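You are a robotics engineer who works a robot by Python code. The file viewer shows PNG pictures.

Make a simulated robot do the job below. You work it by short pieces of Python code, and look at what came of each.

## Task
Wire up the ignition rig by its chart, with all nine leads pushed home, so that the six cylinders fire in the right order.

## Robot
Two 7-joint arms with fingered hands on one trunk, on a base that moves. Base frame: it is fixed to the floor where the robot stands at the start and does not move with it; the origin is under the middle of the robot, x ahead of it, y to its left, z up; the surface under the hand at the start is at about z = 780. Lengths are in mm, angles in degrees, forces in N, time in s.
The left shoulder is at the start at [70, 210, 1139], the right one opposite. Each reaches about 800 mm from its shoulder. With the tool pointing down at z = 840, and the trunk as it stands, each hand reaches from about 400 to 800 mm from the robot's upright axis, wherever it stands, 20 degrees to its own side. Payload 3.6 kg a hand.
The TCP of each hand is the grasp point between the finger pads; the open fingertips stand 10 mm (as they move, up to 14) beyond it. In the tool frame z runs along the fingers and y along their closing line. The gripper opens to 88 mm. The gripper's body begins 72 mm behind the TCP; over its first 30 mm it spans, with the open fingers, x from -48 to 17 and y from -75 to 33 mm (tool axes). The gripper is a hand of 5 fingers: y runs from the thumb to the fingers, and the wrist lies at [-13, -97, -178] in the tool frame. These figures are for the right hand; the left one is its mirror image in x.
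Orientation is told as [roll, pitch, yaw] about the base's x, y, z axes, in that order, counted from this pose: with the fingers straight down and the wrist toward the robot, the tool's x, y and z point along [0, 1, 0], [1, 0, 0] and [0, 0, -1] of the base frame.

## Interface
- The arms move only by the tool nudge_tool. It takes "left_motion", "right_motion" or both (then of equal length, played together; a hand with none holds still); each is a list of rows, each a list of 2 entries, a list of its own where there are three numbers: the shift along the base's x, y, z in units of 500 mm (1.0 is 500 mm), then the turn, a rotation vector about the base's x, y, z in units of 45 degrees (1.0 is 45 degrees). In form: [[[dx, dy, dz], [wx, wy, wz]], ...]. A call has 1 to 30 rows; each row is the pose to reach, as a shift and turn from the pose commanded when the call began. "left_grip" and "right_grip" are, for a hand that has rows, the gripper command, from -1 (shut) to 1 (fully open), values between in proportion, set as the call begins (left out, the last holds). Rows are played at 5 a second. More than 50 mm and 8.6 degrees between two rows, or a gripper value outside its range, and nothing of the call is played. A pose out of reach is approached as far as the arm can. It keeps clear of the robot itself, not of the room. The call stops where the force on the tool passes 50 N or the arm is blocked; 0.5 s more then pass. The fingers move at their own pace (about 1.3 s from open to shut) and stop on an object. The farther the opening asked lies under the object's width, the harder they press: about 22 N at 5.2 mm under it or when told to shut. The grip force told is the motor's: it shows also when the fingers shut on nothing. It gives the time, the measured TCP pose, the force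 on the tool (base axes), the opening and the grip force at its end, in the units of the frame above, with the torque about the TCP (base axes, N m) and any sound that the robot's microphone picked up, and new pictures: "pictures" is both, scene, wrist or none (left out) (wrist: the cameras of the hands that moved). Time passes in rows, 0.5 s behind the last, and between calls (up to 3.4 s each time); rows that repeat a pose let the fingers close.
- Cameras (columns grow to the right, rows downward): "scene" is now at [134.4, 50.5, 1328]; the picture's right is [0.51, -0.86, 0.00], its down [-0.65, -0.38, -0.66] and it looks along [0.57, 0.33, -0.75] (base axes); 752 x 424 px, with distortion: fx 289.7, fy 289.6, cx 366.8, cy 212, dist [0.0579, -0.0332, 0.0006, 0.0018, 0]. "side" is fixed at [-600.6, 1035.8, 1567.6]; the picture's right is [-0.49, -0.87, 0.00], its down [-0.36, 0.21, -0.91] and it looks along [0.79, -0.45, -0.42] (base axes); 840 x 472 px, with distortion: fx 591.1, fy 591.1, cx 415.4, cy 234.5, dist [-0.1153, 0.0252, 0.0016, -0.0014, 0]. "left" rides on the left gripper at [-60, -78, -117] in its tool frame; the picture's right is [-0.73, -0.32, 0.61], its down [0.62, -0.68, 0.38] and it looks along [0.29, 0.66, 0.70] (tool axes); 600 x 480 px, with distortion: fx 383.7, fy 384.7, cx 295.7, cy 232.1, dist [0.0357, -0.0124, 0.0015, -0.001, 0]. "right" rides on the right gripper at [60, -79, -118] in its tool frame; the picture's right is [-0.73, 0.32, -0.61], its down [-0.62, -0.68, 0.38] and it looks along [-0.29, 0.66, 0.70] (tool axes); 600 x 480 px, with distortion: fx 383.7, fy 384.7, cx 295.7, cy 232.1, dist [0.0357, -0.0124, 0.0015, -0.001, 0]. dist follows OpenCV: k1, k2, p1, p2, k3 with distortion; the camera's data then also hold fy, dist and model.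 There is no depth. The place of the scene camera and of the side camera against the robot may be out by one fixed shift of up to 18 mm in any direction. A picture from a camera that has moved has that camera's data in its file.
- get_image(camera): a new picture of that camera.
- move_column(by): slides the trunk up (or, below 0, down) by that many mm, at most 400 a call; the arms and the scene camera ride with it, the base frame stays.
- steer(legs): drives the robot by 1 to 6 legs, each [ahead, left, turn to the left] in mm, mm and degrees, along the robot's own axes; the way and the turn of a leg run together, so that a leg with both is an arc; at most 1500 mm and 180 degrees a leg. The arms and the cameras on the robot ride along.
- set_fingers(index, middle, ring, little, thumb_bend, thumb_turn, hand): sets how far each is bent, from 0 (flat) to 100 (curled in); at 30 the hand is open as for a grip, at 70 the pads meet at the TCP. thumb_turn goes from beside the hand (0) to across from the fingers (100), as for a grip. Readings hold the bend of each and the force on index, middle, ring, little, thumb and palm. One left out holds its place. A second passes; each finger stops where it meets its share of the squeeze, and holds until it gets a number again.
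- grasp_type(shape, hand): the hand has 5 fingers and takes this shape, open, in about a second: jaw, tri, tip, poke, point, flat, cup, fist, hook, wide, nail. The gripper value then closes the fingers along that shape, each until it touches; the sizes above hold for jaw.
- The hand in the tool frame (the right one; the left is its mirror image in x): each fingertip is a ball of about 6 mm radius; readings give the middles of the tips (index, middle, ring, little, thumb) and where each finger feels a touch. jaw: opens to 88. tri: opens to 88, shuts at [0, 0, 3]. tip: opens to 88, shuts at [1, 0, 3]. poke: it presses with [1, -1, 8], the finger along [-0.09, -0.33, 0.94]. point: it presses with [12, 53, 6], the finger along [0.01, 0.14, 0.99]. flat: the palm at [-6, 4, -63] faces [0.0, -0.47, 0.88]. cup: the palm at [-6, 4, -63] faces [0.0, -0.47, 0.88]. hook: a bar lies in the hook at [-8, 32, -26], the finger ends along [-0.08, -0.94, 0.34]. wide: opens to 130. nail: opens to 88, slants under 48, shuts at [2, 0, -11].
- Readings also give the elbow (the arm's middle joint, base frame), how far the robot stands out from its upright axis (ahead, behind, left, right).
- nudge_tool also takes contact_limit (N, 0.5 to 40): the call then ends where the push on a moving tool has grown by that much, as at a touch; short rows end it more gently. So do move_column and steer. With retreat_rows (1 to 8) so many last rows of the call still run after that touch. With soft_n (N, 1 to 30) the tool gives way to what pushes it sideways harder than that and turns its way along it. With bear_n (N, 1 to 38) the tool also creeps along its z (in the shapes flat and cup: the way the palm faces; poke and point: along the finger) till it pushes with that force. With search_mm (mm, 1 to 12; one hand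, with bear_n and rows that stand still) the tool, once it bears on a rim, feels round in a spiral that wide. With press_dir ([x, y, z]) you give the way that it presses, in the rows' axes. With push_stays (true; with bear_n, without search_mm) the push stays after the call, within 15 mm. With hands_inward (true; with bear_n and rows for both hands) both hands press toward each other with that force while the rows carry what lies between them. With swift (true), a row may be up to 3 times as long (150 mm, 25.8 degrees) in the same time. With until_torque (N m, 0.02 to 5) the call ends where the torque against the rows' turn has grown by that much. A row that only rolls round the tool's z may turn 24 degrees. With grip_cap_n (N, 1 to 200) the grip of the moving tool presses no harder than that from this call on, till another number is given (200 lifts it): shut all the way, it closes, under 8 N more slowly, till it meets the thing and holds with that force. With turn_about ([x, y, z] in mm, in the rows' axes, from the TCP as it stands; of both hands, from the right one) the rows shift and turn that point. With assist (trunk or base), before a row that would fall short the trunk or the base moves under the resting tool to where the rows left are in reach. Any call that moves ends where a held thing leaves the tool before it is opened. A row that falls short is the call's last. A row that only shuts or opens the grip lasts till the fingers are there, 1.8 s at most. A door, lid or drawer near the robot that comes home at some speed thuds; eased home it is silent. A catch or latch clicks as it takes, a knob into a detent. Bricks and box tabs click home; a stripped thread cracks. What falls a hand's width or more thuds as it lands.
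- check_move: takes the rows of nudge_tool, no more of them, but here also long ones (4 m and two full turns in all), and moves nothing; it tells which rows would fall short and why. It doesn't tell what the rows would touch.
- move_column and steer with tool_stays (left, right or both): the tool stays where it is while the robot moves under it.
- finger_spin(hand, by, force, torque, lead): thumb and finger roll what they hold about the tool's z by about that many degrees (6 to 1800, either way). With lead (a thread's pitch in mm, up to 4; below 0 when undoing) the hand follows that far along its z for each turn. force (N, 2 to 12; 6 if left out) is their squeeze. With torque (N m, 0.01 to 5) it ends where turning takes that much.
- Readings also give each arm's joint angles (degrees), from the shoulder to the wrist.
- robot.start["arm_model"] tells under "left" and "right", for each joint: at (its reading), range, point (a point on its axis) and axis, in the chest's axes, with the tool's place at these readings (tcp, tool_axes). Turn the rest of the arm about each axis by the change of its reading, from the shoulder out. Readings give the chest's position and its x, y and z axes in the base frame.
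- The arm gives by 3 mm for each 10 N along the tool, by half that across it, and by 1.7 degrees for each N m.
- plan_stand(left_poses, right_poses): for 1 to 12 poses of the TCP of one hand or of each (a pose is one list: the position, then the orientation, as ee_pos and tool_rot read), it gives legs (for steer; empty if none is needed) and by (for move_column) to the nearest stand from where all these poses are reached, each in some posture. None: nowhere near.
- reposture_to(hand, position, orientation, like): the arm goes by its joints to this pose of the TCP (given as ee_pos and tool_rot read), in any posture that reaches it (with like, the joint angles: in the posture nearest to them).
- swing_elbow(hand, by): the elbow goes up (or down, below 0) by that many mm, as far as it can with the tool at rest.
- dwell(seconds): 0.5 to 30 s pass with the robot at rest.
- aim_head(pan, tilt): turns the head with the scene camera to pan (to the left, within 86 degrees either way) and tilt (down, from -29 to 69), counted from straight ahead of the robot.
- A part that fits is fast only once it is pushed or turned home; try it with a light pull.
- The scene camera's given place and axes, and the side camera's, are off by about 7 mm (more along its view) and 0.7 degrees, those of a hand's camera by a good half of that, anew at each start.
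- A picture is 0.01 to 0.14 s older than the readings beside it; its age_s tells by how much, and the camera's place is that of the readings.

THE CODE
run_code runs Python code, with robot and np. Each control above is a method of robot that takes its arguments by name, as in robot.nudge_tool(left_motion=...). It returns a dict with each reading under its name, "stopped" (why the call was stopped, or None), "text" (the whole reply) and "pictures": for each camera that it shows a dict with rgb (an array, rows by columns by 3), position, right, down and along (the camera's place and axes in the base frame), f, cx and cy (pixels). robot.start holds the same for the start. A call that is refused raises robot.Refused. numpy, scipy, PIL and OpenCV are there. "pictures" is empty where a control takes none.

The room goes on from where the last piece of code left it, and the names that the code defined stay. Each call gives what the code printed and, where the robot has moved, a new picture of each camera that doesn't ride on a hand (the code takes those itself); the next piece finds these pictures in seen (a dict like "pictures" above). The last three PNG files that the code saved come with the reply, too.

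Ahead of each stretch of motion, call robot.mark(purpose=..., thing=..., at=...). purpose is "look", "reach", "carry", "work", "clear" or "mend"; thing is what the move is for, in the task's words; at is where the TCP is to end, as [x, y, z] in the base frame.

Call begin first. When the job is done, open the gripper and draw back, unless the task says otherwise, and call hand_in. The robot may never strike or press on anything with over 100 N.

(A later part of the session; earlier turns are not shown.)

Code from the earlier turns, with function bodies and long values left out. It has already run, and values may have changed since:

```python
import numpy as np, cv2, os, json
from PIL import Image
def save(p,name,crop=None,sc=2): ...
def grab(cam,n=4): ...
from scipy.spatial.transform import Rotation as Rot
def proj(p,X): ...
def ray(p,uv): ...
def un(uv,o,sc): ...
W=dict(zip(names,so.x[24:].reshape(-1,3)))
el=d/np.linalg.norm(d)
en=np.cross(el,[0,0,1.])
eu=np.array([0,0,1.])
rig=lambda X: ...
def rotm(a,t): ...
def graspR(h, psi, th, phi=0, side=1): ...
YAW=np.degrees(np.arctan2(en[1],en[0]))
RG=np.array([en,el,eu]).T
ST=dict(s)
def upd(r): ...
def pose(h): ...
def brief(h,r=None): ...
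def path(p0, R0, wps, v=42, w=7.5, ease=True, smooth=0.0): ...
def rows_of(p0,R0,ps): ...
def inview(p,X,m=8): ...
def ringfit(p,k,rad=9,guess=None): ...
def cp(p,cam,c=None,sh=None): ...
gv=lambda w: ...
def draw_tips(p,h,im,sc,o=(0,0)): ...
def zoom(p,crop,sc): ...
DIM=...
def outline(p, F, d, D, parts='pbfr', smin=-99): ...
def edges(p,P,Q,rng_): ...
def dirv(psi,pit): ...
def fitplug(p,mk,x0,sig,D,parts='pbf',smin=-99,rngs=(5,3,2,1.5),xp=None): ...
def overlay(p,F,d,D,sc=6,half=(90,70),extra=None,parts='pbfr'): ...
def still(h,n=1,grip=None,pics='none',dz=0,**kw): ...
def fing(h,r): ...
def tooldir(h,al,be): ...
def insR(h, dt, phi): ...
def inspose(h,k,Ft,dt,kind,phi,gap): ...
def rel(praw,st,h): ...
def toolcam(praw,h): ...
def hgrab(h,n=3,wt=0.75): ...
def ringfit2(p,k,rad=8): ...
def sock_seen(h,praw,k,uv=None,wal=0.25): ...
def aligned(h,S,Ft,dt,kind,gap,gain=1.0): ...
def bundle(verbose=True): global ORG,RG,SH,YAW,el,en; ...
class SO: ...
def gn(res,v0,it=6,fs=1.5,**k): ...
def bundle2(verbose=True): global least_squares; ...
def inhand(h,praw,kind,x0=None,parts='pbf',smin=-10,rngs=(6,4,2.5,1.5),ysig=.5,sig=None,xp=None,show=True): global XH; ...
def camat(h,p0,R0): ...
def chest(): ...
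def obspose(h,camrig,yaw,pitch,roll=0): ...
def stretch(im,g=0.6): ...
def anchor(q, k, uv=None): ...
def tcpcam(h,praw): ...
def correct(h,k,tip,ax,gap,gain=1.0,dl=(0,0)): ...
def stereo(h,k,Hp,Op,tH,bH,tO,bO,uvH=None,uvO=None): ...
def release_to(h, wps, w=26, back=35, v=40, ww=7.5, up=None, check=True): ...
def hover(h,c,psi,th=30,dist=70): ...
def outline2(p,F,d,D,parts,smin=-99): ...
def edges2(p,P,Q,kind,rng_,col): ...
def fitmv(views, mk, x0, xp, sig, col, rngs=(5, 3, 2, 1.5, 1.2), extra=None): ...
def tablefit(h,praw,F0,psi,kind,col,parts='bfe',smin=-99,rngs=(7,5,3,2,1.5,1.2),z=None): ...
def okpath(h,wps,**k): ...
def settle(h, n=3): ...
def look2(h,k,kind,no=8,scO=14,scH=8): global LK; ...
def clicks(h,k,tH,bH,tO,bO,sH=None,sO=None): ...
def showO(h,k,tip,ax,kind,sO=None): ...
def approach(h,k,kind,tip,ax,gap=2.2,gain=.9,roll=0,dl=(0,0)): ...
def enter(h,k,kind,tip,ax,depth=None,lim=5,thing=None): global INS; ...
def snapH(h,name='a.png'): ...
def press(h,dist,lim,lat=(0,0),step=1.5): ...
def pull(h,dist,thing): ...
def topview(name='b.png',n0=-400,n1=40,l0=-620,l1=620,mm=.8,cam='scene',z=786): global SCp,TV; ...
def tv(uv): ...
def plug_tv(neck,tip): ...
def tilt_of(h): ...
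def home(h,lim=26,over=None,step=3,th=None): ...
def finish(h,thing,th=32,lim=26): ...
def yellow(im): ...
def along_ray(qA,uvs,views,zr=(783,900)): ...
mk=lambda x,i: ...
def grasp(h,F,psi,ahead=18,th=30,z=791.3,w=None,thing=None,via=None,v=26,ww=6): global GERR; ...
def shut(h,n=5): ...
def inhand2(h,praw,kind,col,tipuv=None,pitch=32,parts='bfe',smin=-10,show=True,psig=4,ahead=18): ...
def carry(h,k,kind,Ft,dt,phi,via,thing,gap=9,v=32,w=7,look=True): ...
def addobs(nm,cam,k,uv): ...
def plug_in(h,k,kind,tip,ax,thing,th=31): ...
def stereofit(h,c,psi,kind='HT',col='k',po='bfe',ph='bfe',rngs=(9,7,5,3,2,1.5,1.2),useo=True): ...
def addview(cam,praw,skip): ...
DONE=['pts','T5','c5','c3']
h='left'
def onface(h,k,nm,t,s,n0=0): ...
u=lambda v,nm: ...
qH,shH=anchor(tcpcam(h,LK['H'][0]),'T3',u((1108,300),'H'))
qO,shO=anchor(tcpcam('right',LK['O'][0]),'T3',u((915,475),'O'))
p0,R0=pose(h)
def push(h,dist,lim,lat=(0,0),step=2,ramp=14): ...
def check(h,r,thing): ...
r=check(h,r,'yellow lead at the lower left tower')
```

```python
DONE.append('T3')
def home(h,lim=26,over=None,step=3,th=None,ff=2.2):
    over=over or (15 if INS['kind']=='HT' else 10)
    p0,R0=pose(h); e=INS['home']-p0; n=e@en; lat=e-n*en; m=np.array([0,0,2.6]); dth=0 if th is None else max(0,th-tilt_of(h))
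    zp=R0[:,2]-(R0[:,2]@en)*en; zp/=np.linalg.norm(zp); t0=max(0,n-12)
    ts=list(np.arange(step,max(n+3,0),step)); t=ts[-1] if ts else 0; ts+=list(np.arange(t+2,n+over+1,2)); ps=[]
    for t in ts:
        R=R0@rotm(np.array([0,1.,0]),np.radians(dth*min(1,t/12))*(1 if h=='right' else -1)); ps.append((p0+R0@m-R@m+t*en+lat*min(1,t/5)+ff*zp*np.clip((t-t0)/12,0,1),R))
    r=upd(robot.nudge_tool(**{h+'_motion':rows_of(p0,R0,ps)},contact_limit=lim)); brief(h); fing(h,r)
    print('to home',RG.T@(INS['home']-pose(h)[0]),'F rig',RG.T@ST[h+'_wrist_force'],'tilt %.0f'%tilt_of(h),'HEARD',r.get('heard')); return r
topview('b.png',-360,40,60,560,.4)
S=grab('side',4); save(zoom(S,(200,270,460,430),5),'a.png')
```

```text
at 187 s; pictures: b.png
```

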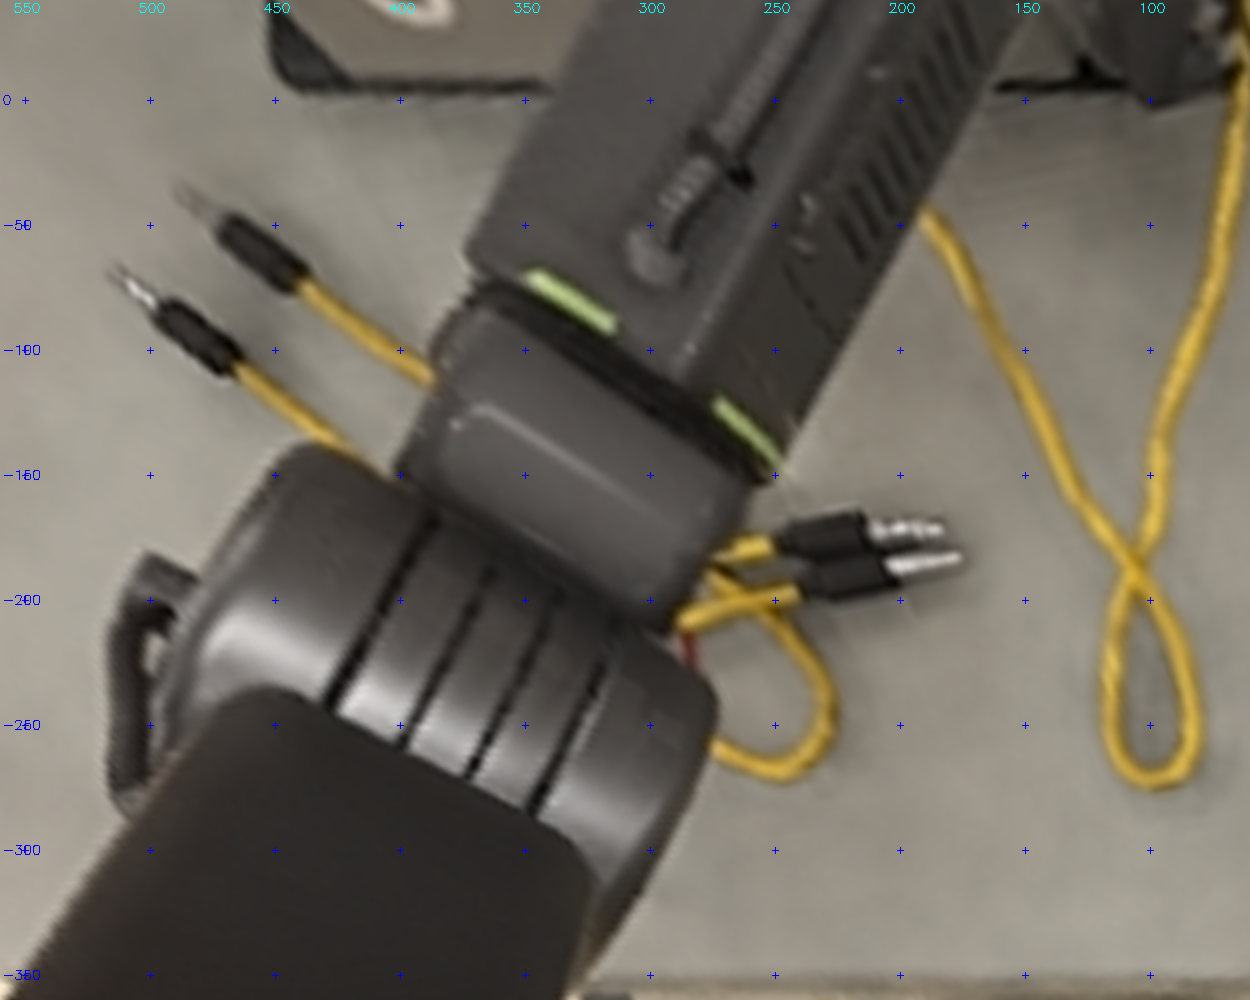

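```python
c,psi=plug_tv((800,594),(962,556))
ph,Rh=hover(h,c+20*dirv(psi,0),psi,dist=62)
p0,R0=pose(h)
print(rig(p0),rig(ph))
Rm=Rot.from_matrix([R0,Rh]).mean([.8,.2]).as_matrix()
wps=[(p0-R0[:,2]*35-45*en+25*el+15*eu,Rm),(ph+[0,0,35],Rot.from_matrix([R0,Rh]).mean([.12,.88]).as_matrix()),(ph,Rh)]
robot.mark(purpose='reach',thing='plug of the next yellow lead',at=ph.tolist())
r=release_to(h,wps,w=24)
```

```text
plug rig [-192.6  218.6  788. ] psi rig -77 len 67
[-15.1  31.8 881.7] [-195.1  229.3  841.7]
t 193.7 stop None | left [416.0, 578.4, 841.1] [-30.1, 0.1, 24.6] F [-1.1, -0.3, -0.4] T [-0.02, -0.02, -0.01] w 25.4 g 0.0 q [ 31.  73. -74.  92.  39.  -5.  77.]
at 194 s; pictures: scene, side
```

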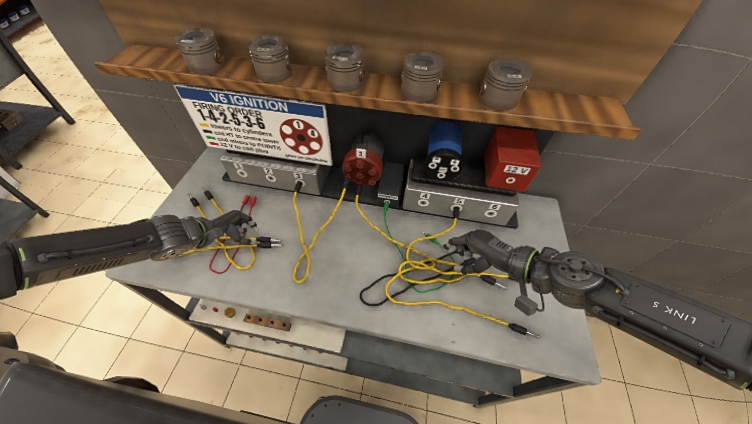

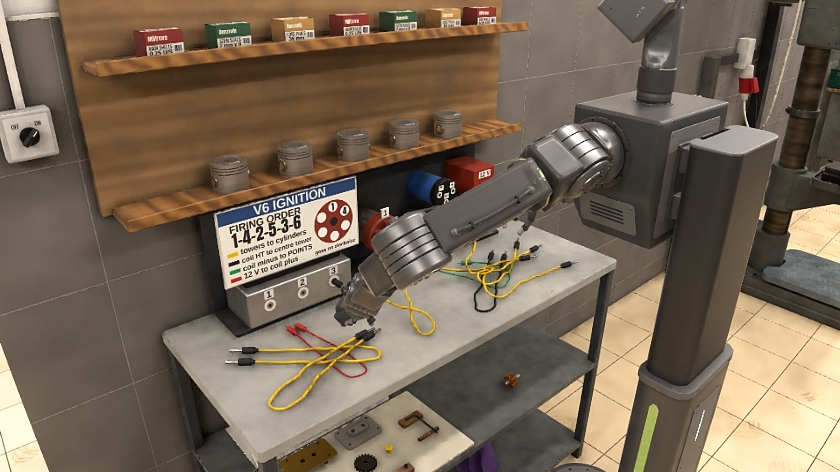

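```python
Hp=settle(h); Op=hgrab('right',6)
save(Hp['rgb'],'a.png',sc=2.2); 
qO=tcpcam('right',Op); cO=proj(qO,c)[0]; print(cO)
x0=int(max(0,cO[0]-60)); y0=int(cO[1]-40)
Image.fromarray(stretch(zoom(Op,(x0,y0,x0+120,y0+80),10),.7)).save('b.png')
```

```text
[ 71.1 137.3]
at 194 s; pictures: a.png, b.png
```

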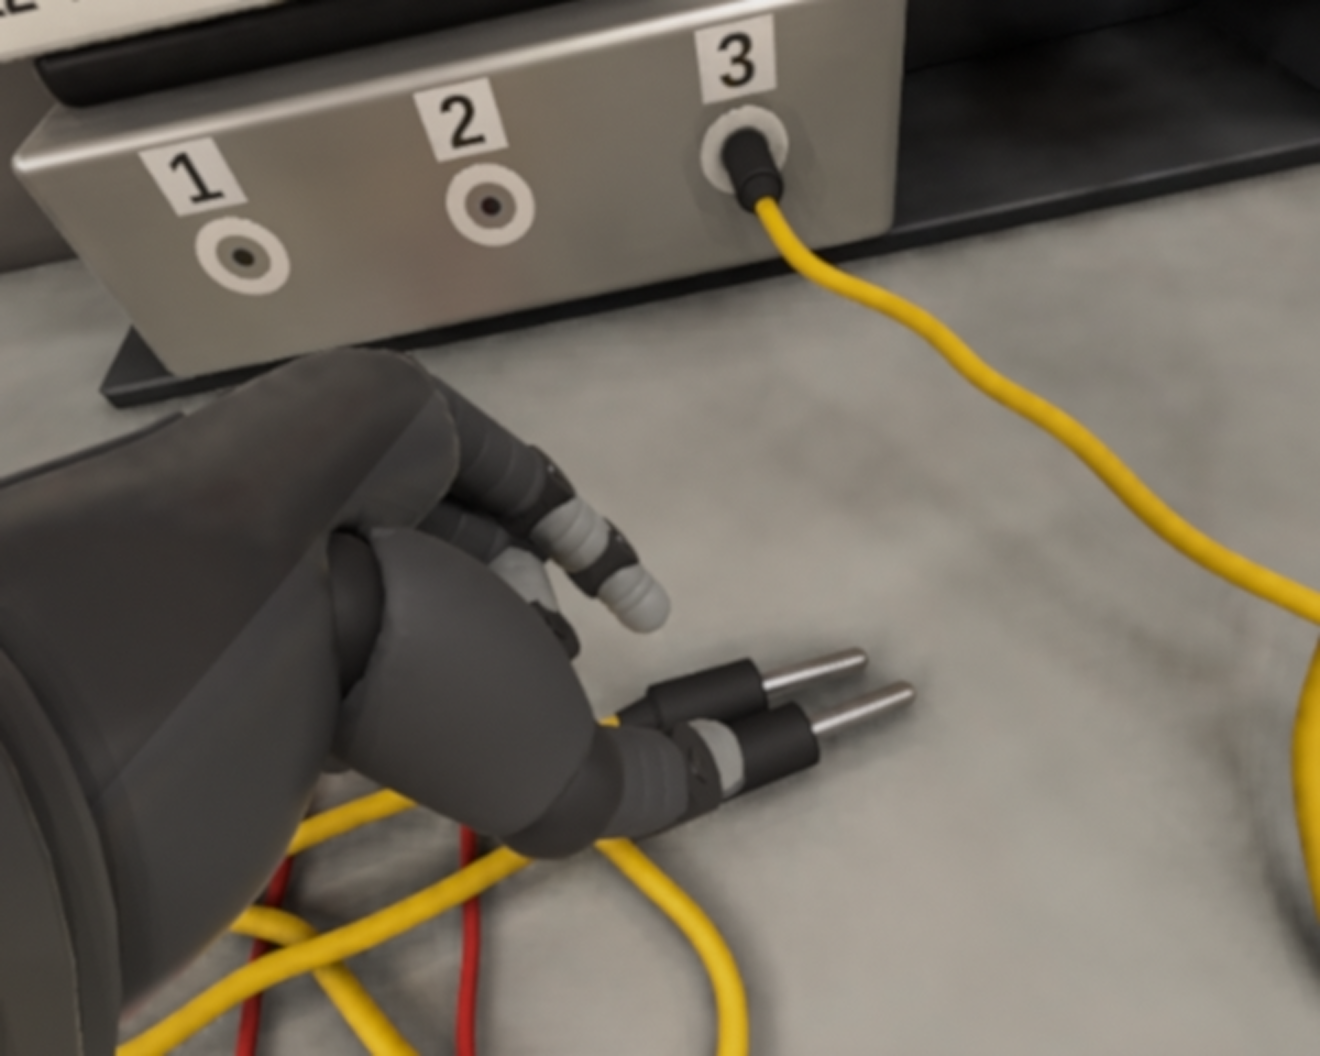

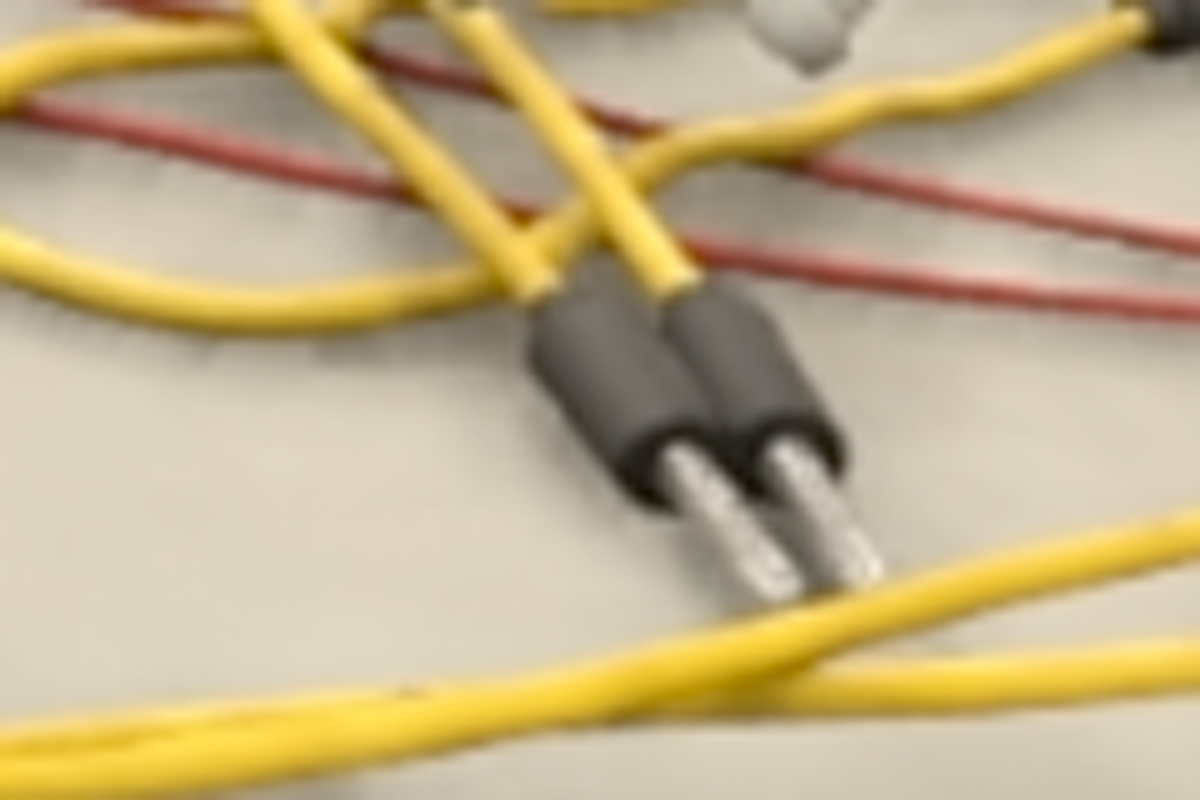

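```python
qH=tcpcam(h,Hp)
def atz(q,uv,z):
    v=ray(q,uv); return q['position']+v*(z-q['position'][2])/v[2]
def tri(q1,u1,q2,u2):
    a,b=ray(q1,u1),ray(q2,u2); t=np.linalg.lstsq(np.array([a,-b]).T,q2['position']-q1['position'],rcond=None)[0]; P1=q1['position']+t[0]*a; P2=q2['position']+t[1]*b
    return P1,np.linalg.norm(P1-P2)
uH=lambda v:un(v,(0,0),2.2); uO=lambda v:un(v,(x0,y0),10)
for nm,a,b in (('E2 base',(812,729),(672,452)),('E2 tip',(912,691),(790,597)),('E1 base',(761,687),(778,447)),('E1 tip',(864,656),(868,578)),('E1 neck',(618,718),(680,283))):
    P,e=tri(qH,uH(a),qO,uO(b)); print(nm,rig(P),'%.1f'%e,rig(atz(qH,uH(a),787.3)))
D=DIM['HT']; res={}
for nm,a,b in (('E2',(812,729),(912,691)),('E1',(761,687),(864,656))):
    F0=atz(qH,uH(a),787.5); T0=atz(qH,uH(b),785.5); ps_=np.degrees(np.arctan2(*(T0-F0)[[1,0]]))
    mk=lambda x,i:(x[:3],dirv(x[3],x[4]),D); xp=np.r_[F0,ps_,-4]
    x,rms,sd=fitmv([(qH,'bfe',-99,1),(qO,'bfe',-99,.4)],mk,xp,xp,[3,3,.5,4,3],'k',(2.5,2,1.5,1.2))
    print(nm,rig(x[:3]),x[3]-YAW,x[4],rms); res[nm]=x
Image.fromarray(np.hstack([overlay(qH,*mk(res[k],0),sc=4) for k in res])).save('a.png')
for k in ('c1','c2'): print(k,proj(qH,W[k])[0]*2.2)
```

```text
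E2 base [-190.4  202.1  789.9] 2.6 [-189.2  201.9  787.3]
E2 tip [-182.4  175.5  784.4] 4.6 [-183.9  176.1  787.3]
E1 base [-176.7  211.8  788.8] 3.0 [-175.8  211.8  787.3]
E1 tip [-170.9  184.2  785. ] 3.7 [-172.2  184.7  787.3]
E1 neck [-181.5  247.7  794.9] 0.9 [-177.4  248.8  787.3]
E2 [-189.5  204.2  787.5] -75.73220400662174 -3.813662444037986 0.10138486413087315
E1 [-176.   212.5  787.5] -81.24588253135572 -4.117137128873704 0.1208983281027215
c1 [242.2 250.3]
c2 [490.9 198.9]
at 194 s; pictures: a.png
```

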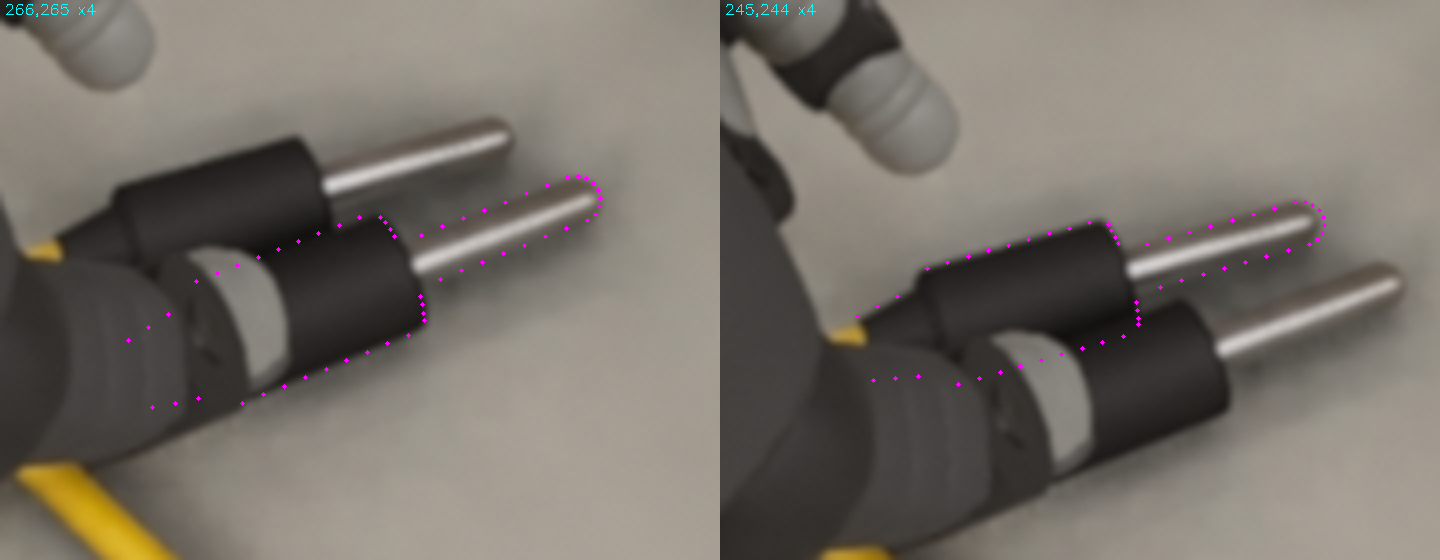

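```python
x=res['E2']; F=x[:3]; psi=x[3]; d=dirv(psi,0); R=graspR(h,psi,30); yv=R[:,1]
def P(s,y,zc):
    t=F+s*d+y*yv-R@np.array([-.4,0,3.]); t[2]=zc+2.6; return t
p0,R0=pose(h)
wps=[(P(-44,-12.4,816),R),(P(-44,-12.4,806),R)]
ps=path(p0,R0,wps,v=16,w=5,smooth=.5)+[(P(*a),R) for a in [(-44,-12.4,800),(-44,-12.2,796),(-44,-10,794.3),(-44,-5,794.3),(-43.5,1,794.3),(-42,6.5,794.3),(-38,8,794.3),(-32,6,794),(-26,4,793.5),(-20,3,793.5)]]
a={h+'_motion':rows_of(p0,R0,ps)}; print(len(ps),robot.check_move(**a)['text'][:60])
robot.mark(purpose='reach',thing='plug of the next yellow lead, brushing its neighbour aside',at=P(-18,0,789.6).tolist())
r=upd(robot.nudge_tool(**a,left_grip=gv(32),contact_limit=6)); brief(h); fing(h,r)
Hp=settle(h); Op=hgrab('right',6); save(Hp['rgb'],'a.png',sc=2.2)
Image.fromarray(stretch(zoom(Op,(x0,y0-10,x0+120,y0+70),10),.7)).save('b.png')
```

```text
14 every row is in reach
left fingertips at the last pose, as n
t 198.0 stop None | left [421.5, 573.2, 799.6] [-29.7, 0.4, 26.0] F [-0.4, 0.3, 0.3] T [0.01, 0.01, 0.0] w 33.3 g 0.1 q [ 25.  66. -68.  84.  34.  -4.  78.]
tips [0.4, 22.1, 3.2] [-0.3, -22.0, 2.8] ff [0.1, 0.1, 0.0, 0.0, 0.0, 0.0] touch None []
at 198 s; pictures: scene, side, a.png, b.png
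```

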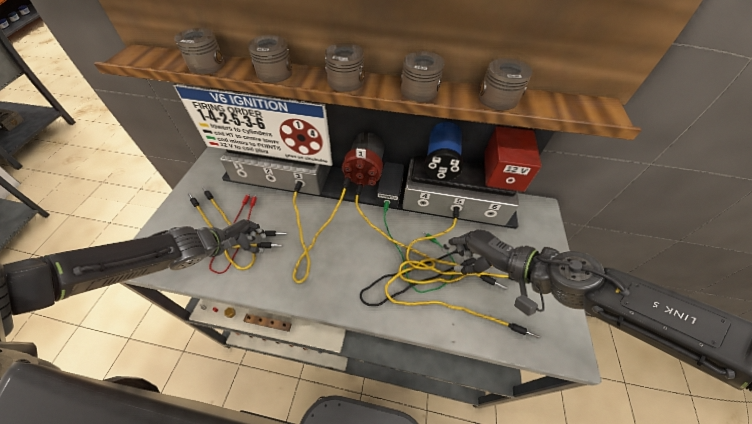

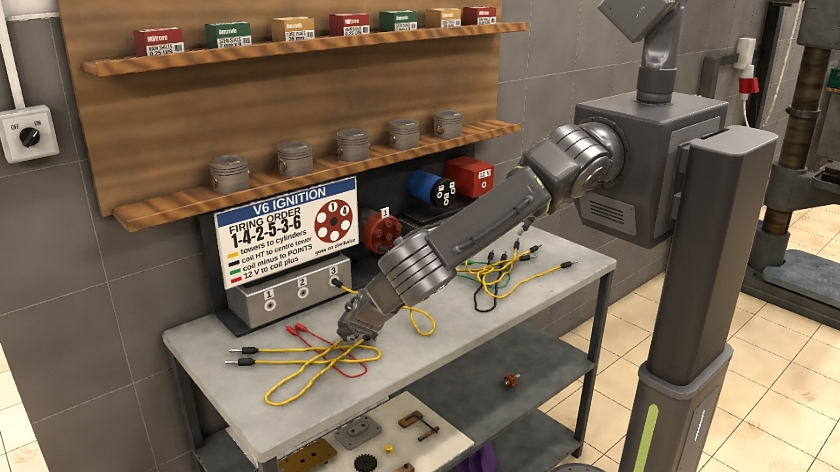

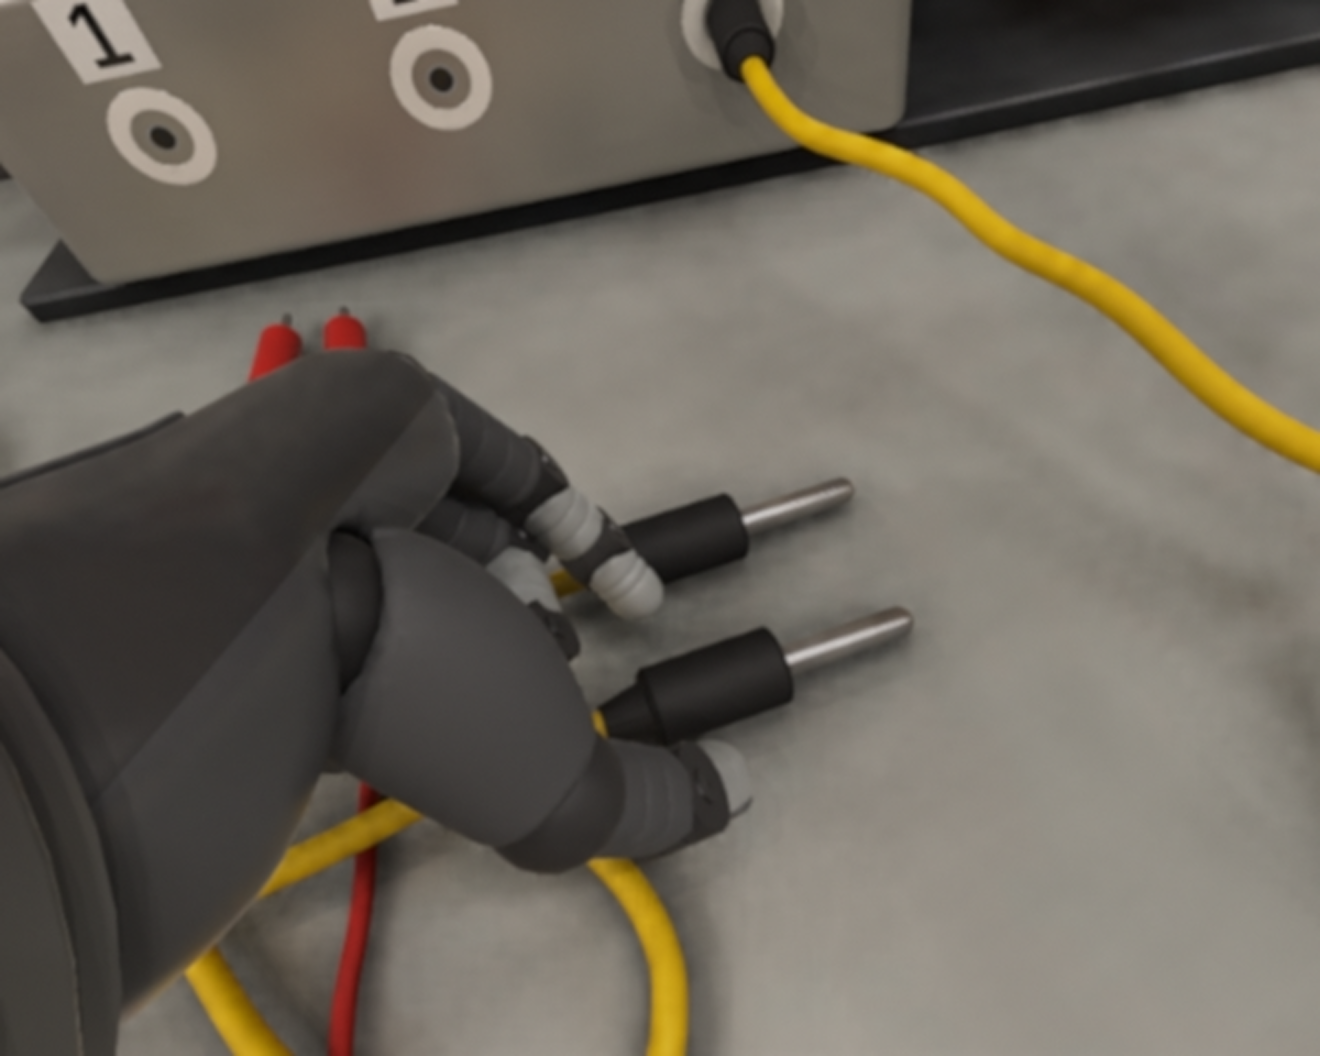

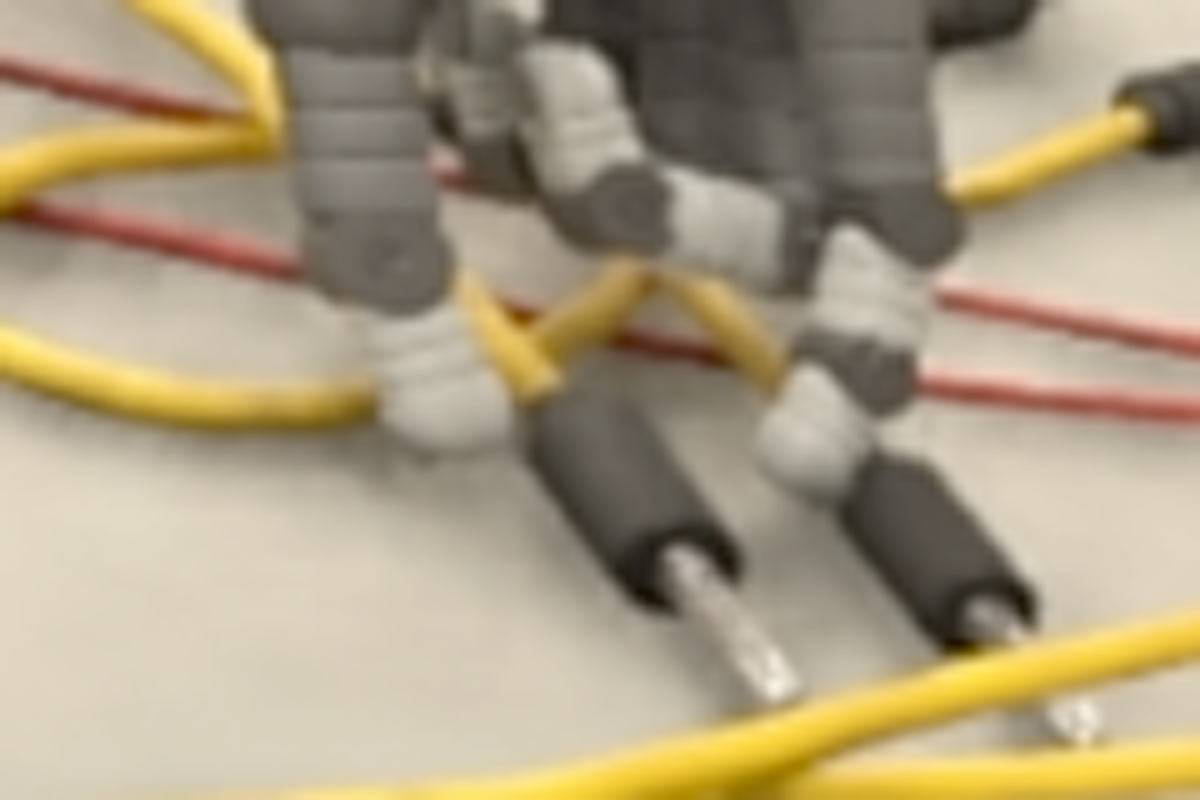

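```python
qH=tcpcam(h,Hp); qO=tcpcam('right',Op)
def fitclick(h,base,tip,kind='HT',col='k',sc=2.2,org=(0,0),useo=True,wo=.4,pitch=-2,zs=.5,Hp_=None,Op_=None,parts='bfe'):
    o='left' if h=='right' else 'right'; qH=tcpcam(h,Hp_ or Hp); qO=tcpcam(o,Op_ or Op); D=DIM[kind]; z0=787.5 if kind=='HT' else 785.9
    F0=atz(qH,un(base,org,sc),z0); T0=atz(qH,un(tip,org,sc),z0+D['lp']*np.radians(pitch)); ps_=np.degrees(np.arctan2(*(T0-F0)[[1,0]]))
    mk=lambda x,i:(x[:3],dirv(x[3],x[4]),D); xp=np.r_[F0,ps_,pitch]
    x,rms,sd=fitmv([(qH,parts,-99,1)]+([(qO,'bfe',-99,wo)] if useo else []),mk,xp,xp,[3,3,zs,5,3],col,(3,2.5,2,1.5,1.2))
    print('plug front',rig(x[:3]),'psi rig %.1f pitch %.1f rms %.2f'%((x[3]-YAW+180)%360-180,x[4],rms))
    Image.fromarray(np.hstack([overlay(qH,*mk(x,0),sc=4)]+([overlay(qO,*mk(x,0),sc=4)] if useo else []))).save('a.png'); return x
x=fitclick(h,(785,662),(912,618),pitch=-4)
F=x[:3]; psi=x[3]; d=dirv(psi,0); R=graspR(h,psi,30); yv=R[:,1]
tg=P(-19,-.3,789.6); p0,R0=pose(h); print(RG.T@(tg-p0))
robot.mark(purpose='reach',thing='plug of the yellow lead for cylinder 2',at=tg.tolist())
ps=[(p0+(tg-p0)*[.6,.6,.3],R),(p0+(tg-p0)*[1,1,.7],R),(tg,R),(tg,R)]
r=upd(robot.nudge_tool(left_motion=rows_of(p0,R0,ps),left_grip=gv(24))); brief(h); GERR=tg-pose(h)[0]; print(GERR)
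```

```text
plug front [-189.3  203.2  787.4] psi rig -75.1 pitch -5.3 rms 0.14
[-1.3 -2.  -7.4]
t 199.1 stop None | left [422.7, 569.7, 790.1] [-30.3, -0.3, 26.6] F [0.0, 0.2, -0.2] T [0.0, 0.0, -0.04] w 21.3 g 0.1 q [ 21.  64. -64.  83.  32.  -4.  78.]
[-2.1  1.3  2.1]
at 199 s; pictures: scene, side, a.png
```

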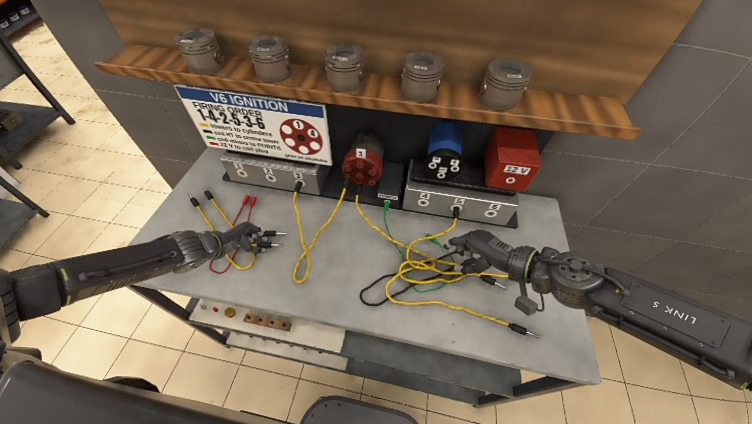

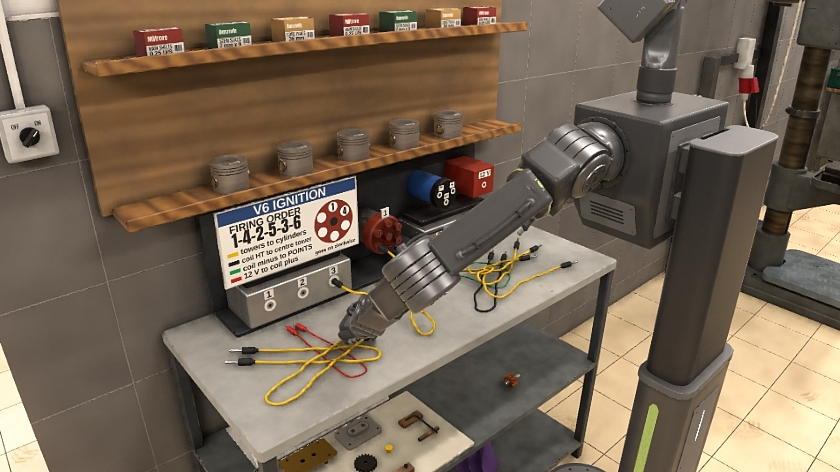

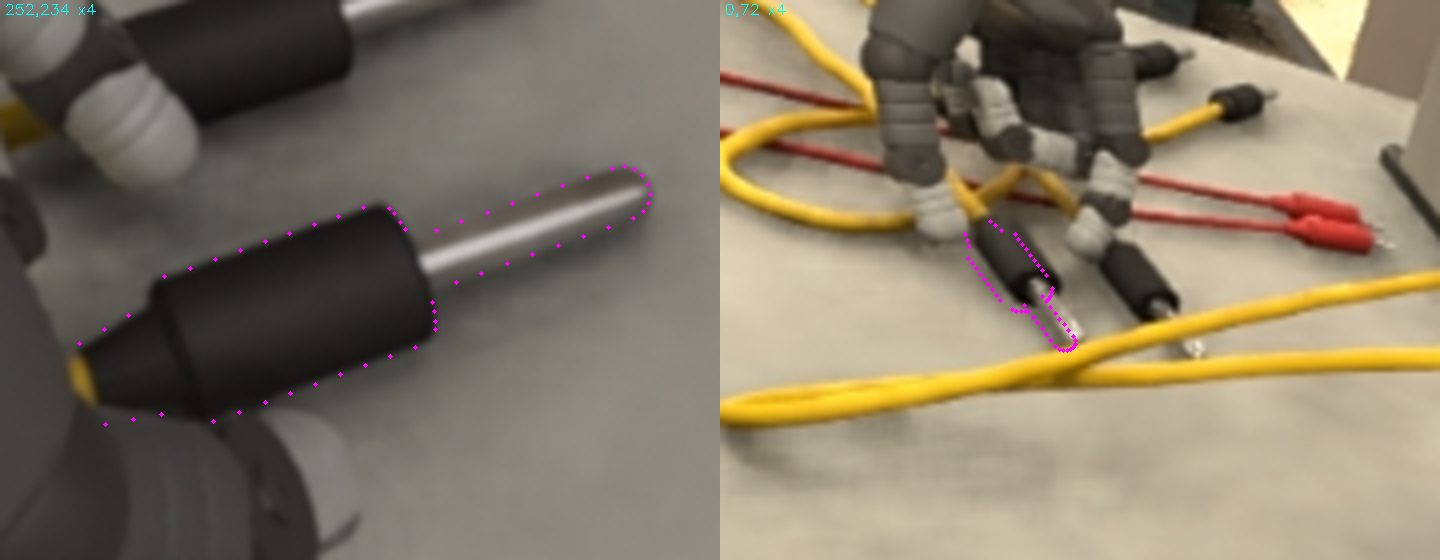

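```python
GERR=np.array([0,0,0.]); shut(h,4)
Ft,dt,im=inhand2(h,settle(h),'HT','k',psig=3,ahead=18,pitch=35); Image.fromarray(im).save('a.png')
```

```text
t 200.7 stop None | left [422.8, 569.7, 790.0] [-30.1, -0.2, 26.5] F [0.3, -0.5, -0.8] T [-0.01, 0.02, -0.01] w 9.6 g 10.4 q [ 21.  64. -64.  83.  32.  -4.  78.]
tips [0.2, 11.3, 2.2] [0.3, -10.6, 2.4] ff [9.9, 0.1, 0.0, 0.0, 9.9, 0.0] touch [[0.4, 7.4, 3.3], None, None, None, [-0.4, -7.4, 3.4]] []
in hand: ahead,y,up,pitch,yaw [18.9  1.  -1.4 37.6  0.8] score 25.5 rms 0.11 sd [0.2 0.5 0.7 2.1 1.5] tip [-38.4   1.7  33.5]
at 201 s; pictures: scene, side, a.png
```

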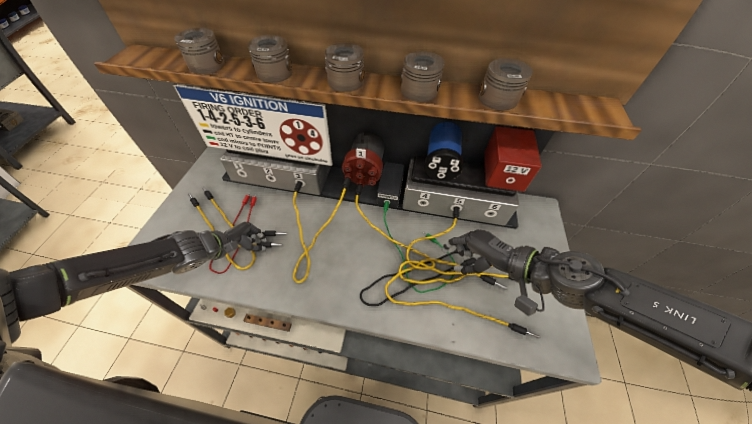

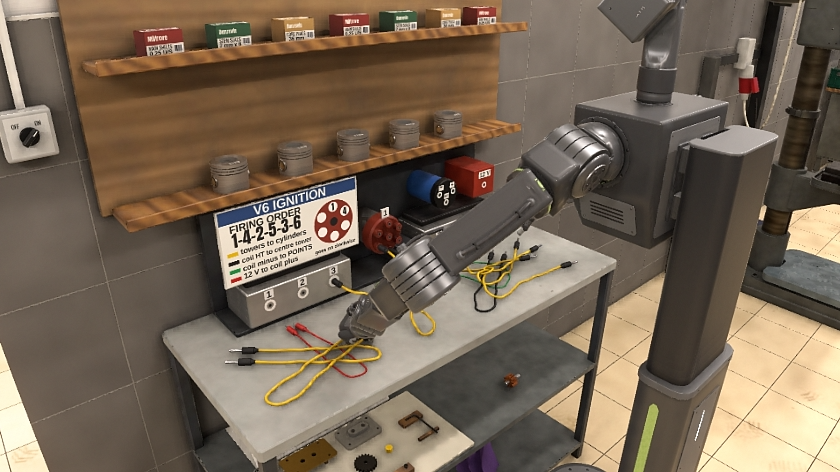

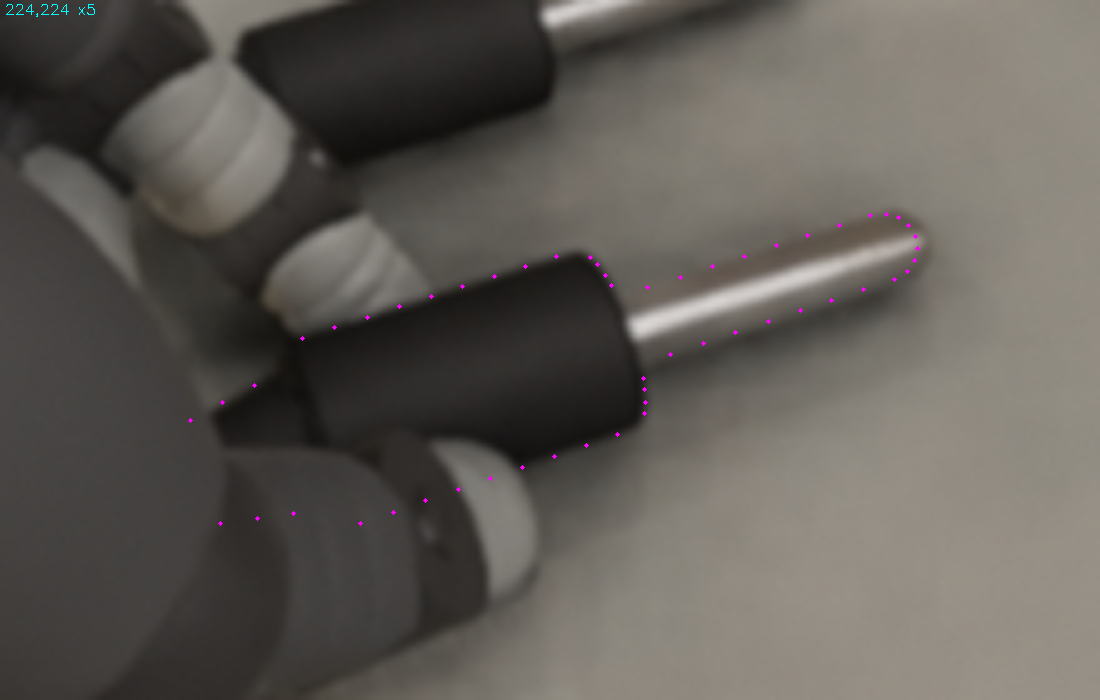

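```python
dt0=dt; dt=tooldir(h,35,0)
for phi in (10,20,30):
    p0,R0=pose(h); pp,Ri=inspose(h,'c2',Ft,dt,'HT',phi,9)
    wps=[(p0+[0,0,35],R0),(pp-55*en+[0,0,12],Rot.from_matrix([R0,Ri]).mean([.25,.75]).as_matrix()),(pp-20*en,Ri),(pp,Ri),(pp+50*en,Ri)]
    print(phi,okpath(h,wps,v=32,w=7))
```

```text
10 (16, 'every row is in reach')
20 (16, 'every row is in reach')
30 (17, 'every row is in reach')
at 201 s; pictures: scene, side
```

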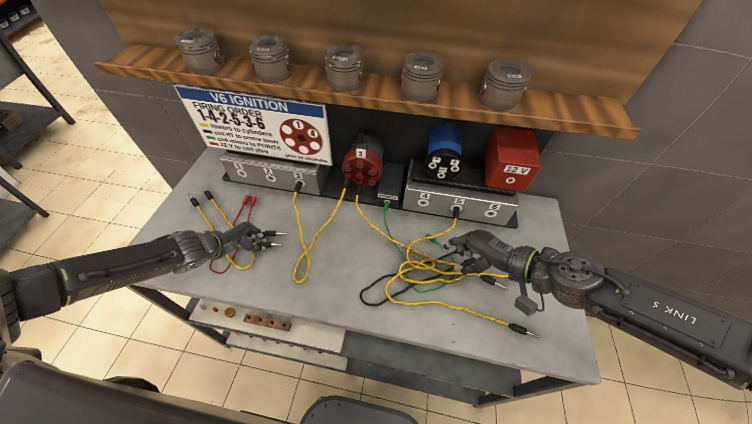

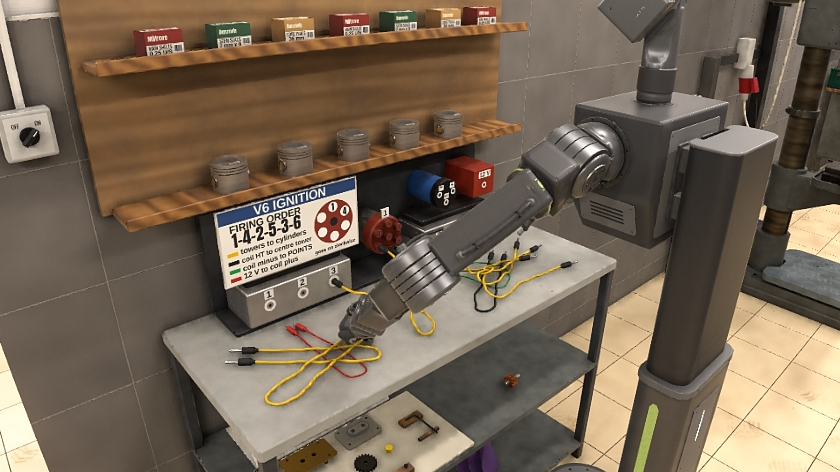

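```python
mixR=lambda A,B,t:Rot.from_matrix([A,B]).mean([1-t,t]).as_matrix()
_=carry(h,'c2','HT',Ft,dt,22,lambda p0,R0,pp,Ri:[(p0+[0,0,35],R0),(pp-55*en+[0,0,12],mixR(R0,Ri,.75))],'yellow lead to cylinder 2')
```

```text
t 205.2 stop None | left [544.8, 645.3, 842.8] [-35.1, 21.8, 101.2] F [0.3, 0.5, -1.1] T [-0.01, -0.02, 0.0] w 9.5 g 9.9 q [ 26.  38. -30.  72.  18. -60. 126.]
tips [0.2, 11.3, 2.2] [-0.4, -10.4, 1.4] ff [10.3, 0.0, 0.1, 0.0, 10.1, 0.0] touch [[0.0, 7.8, 3.3], None, None, None, [-0.9, -7.1, 3.2]] []
at 209 s; pictures: scene, side, H.png, O.png
```

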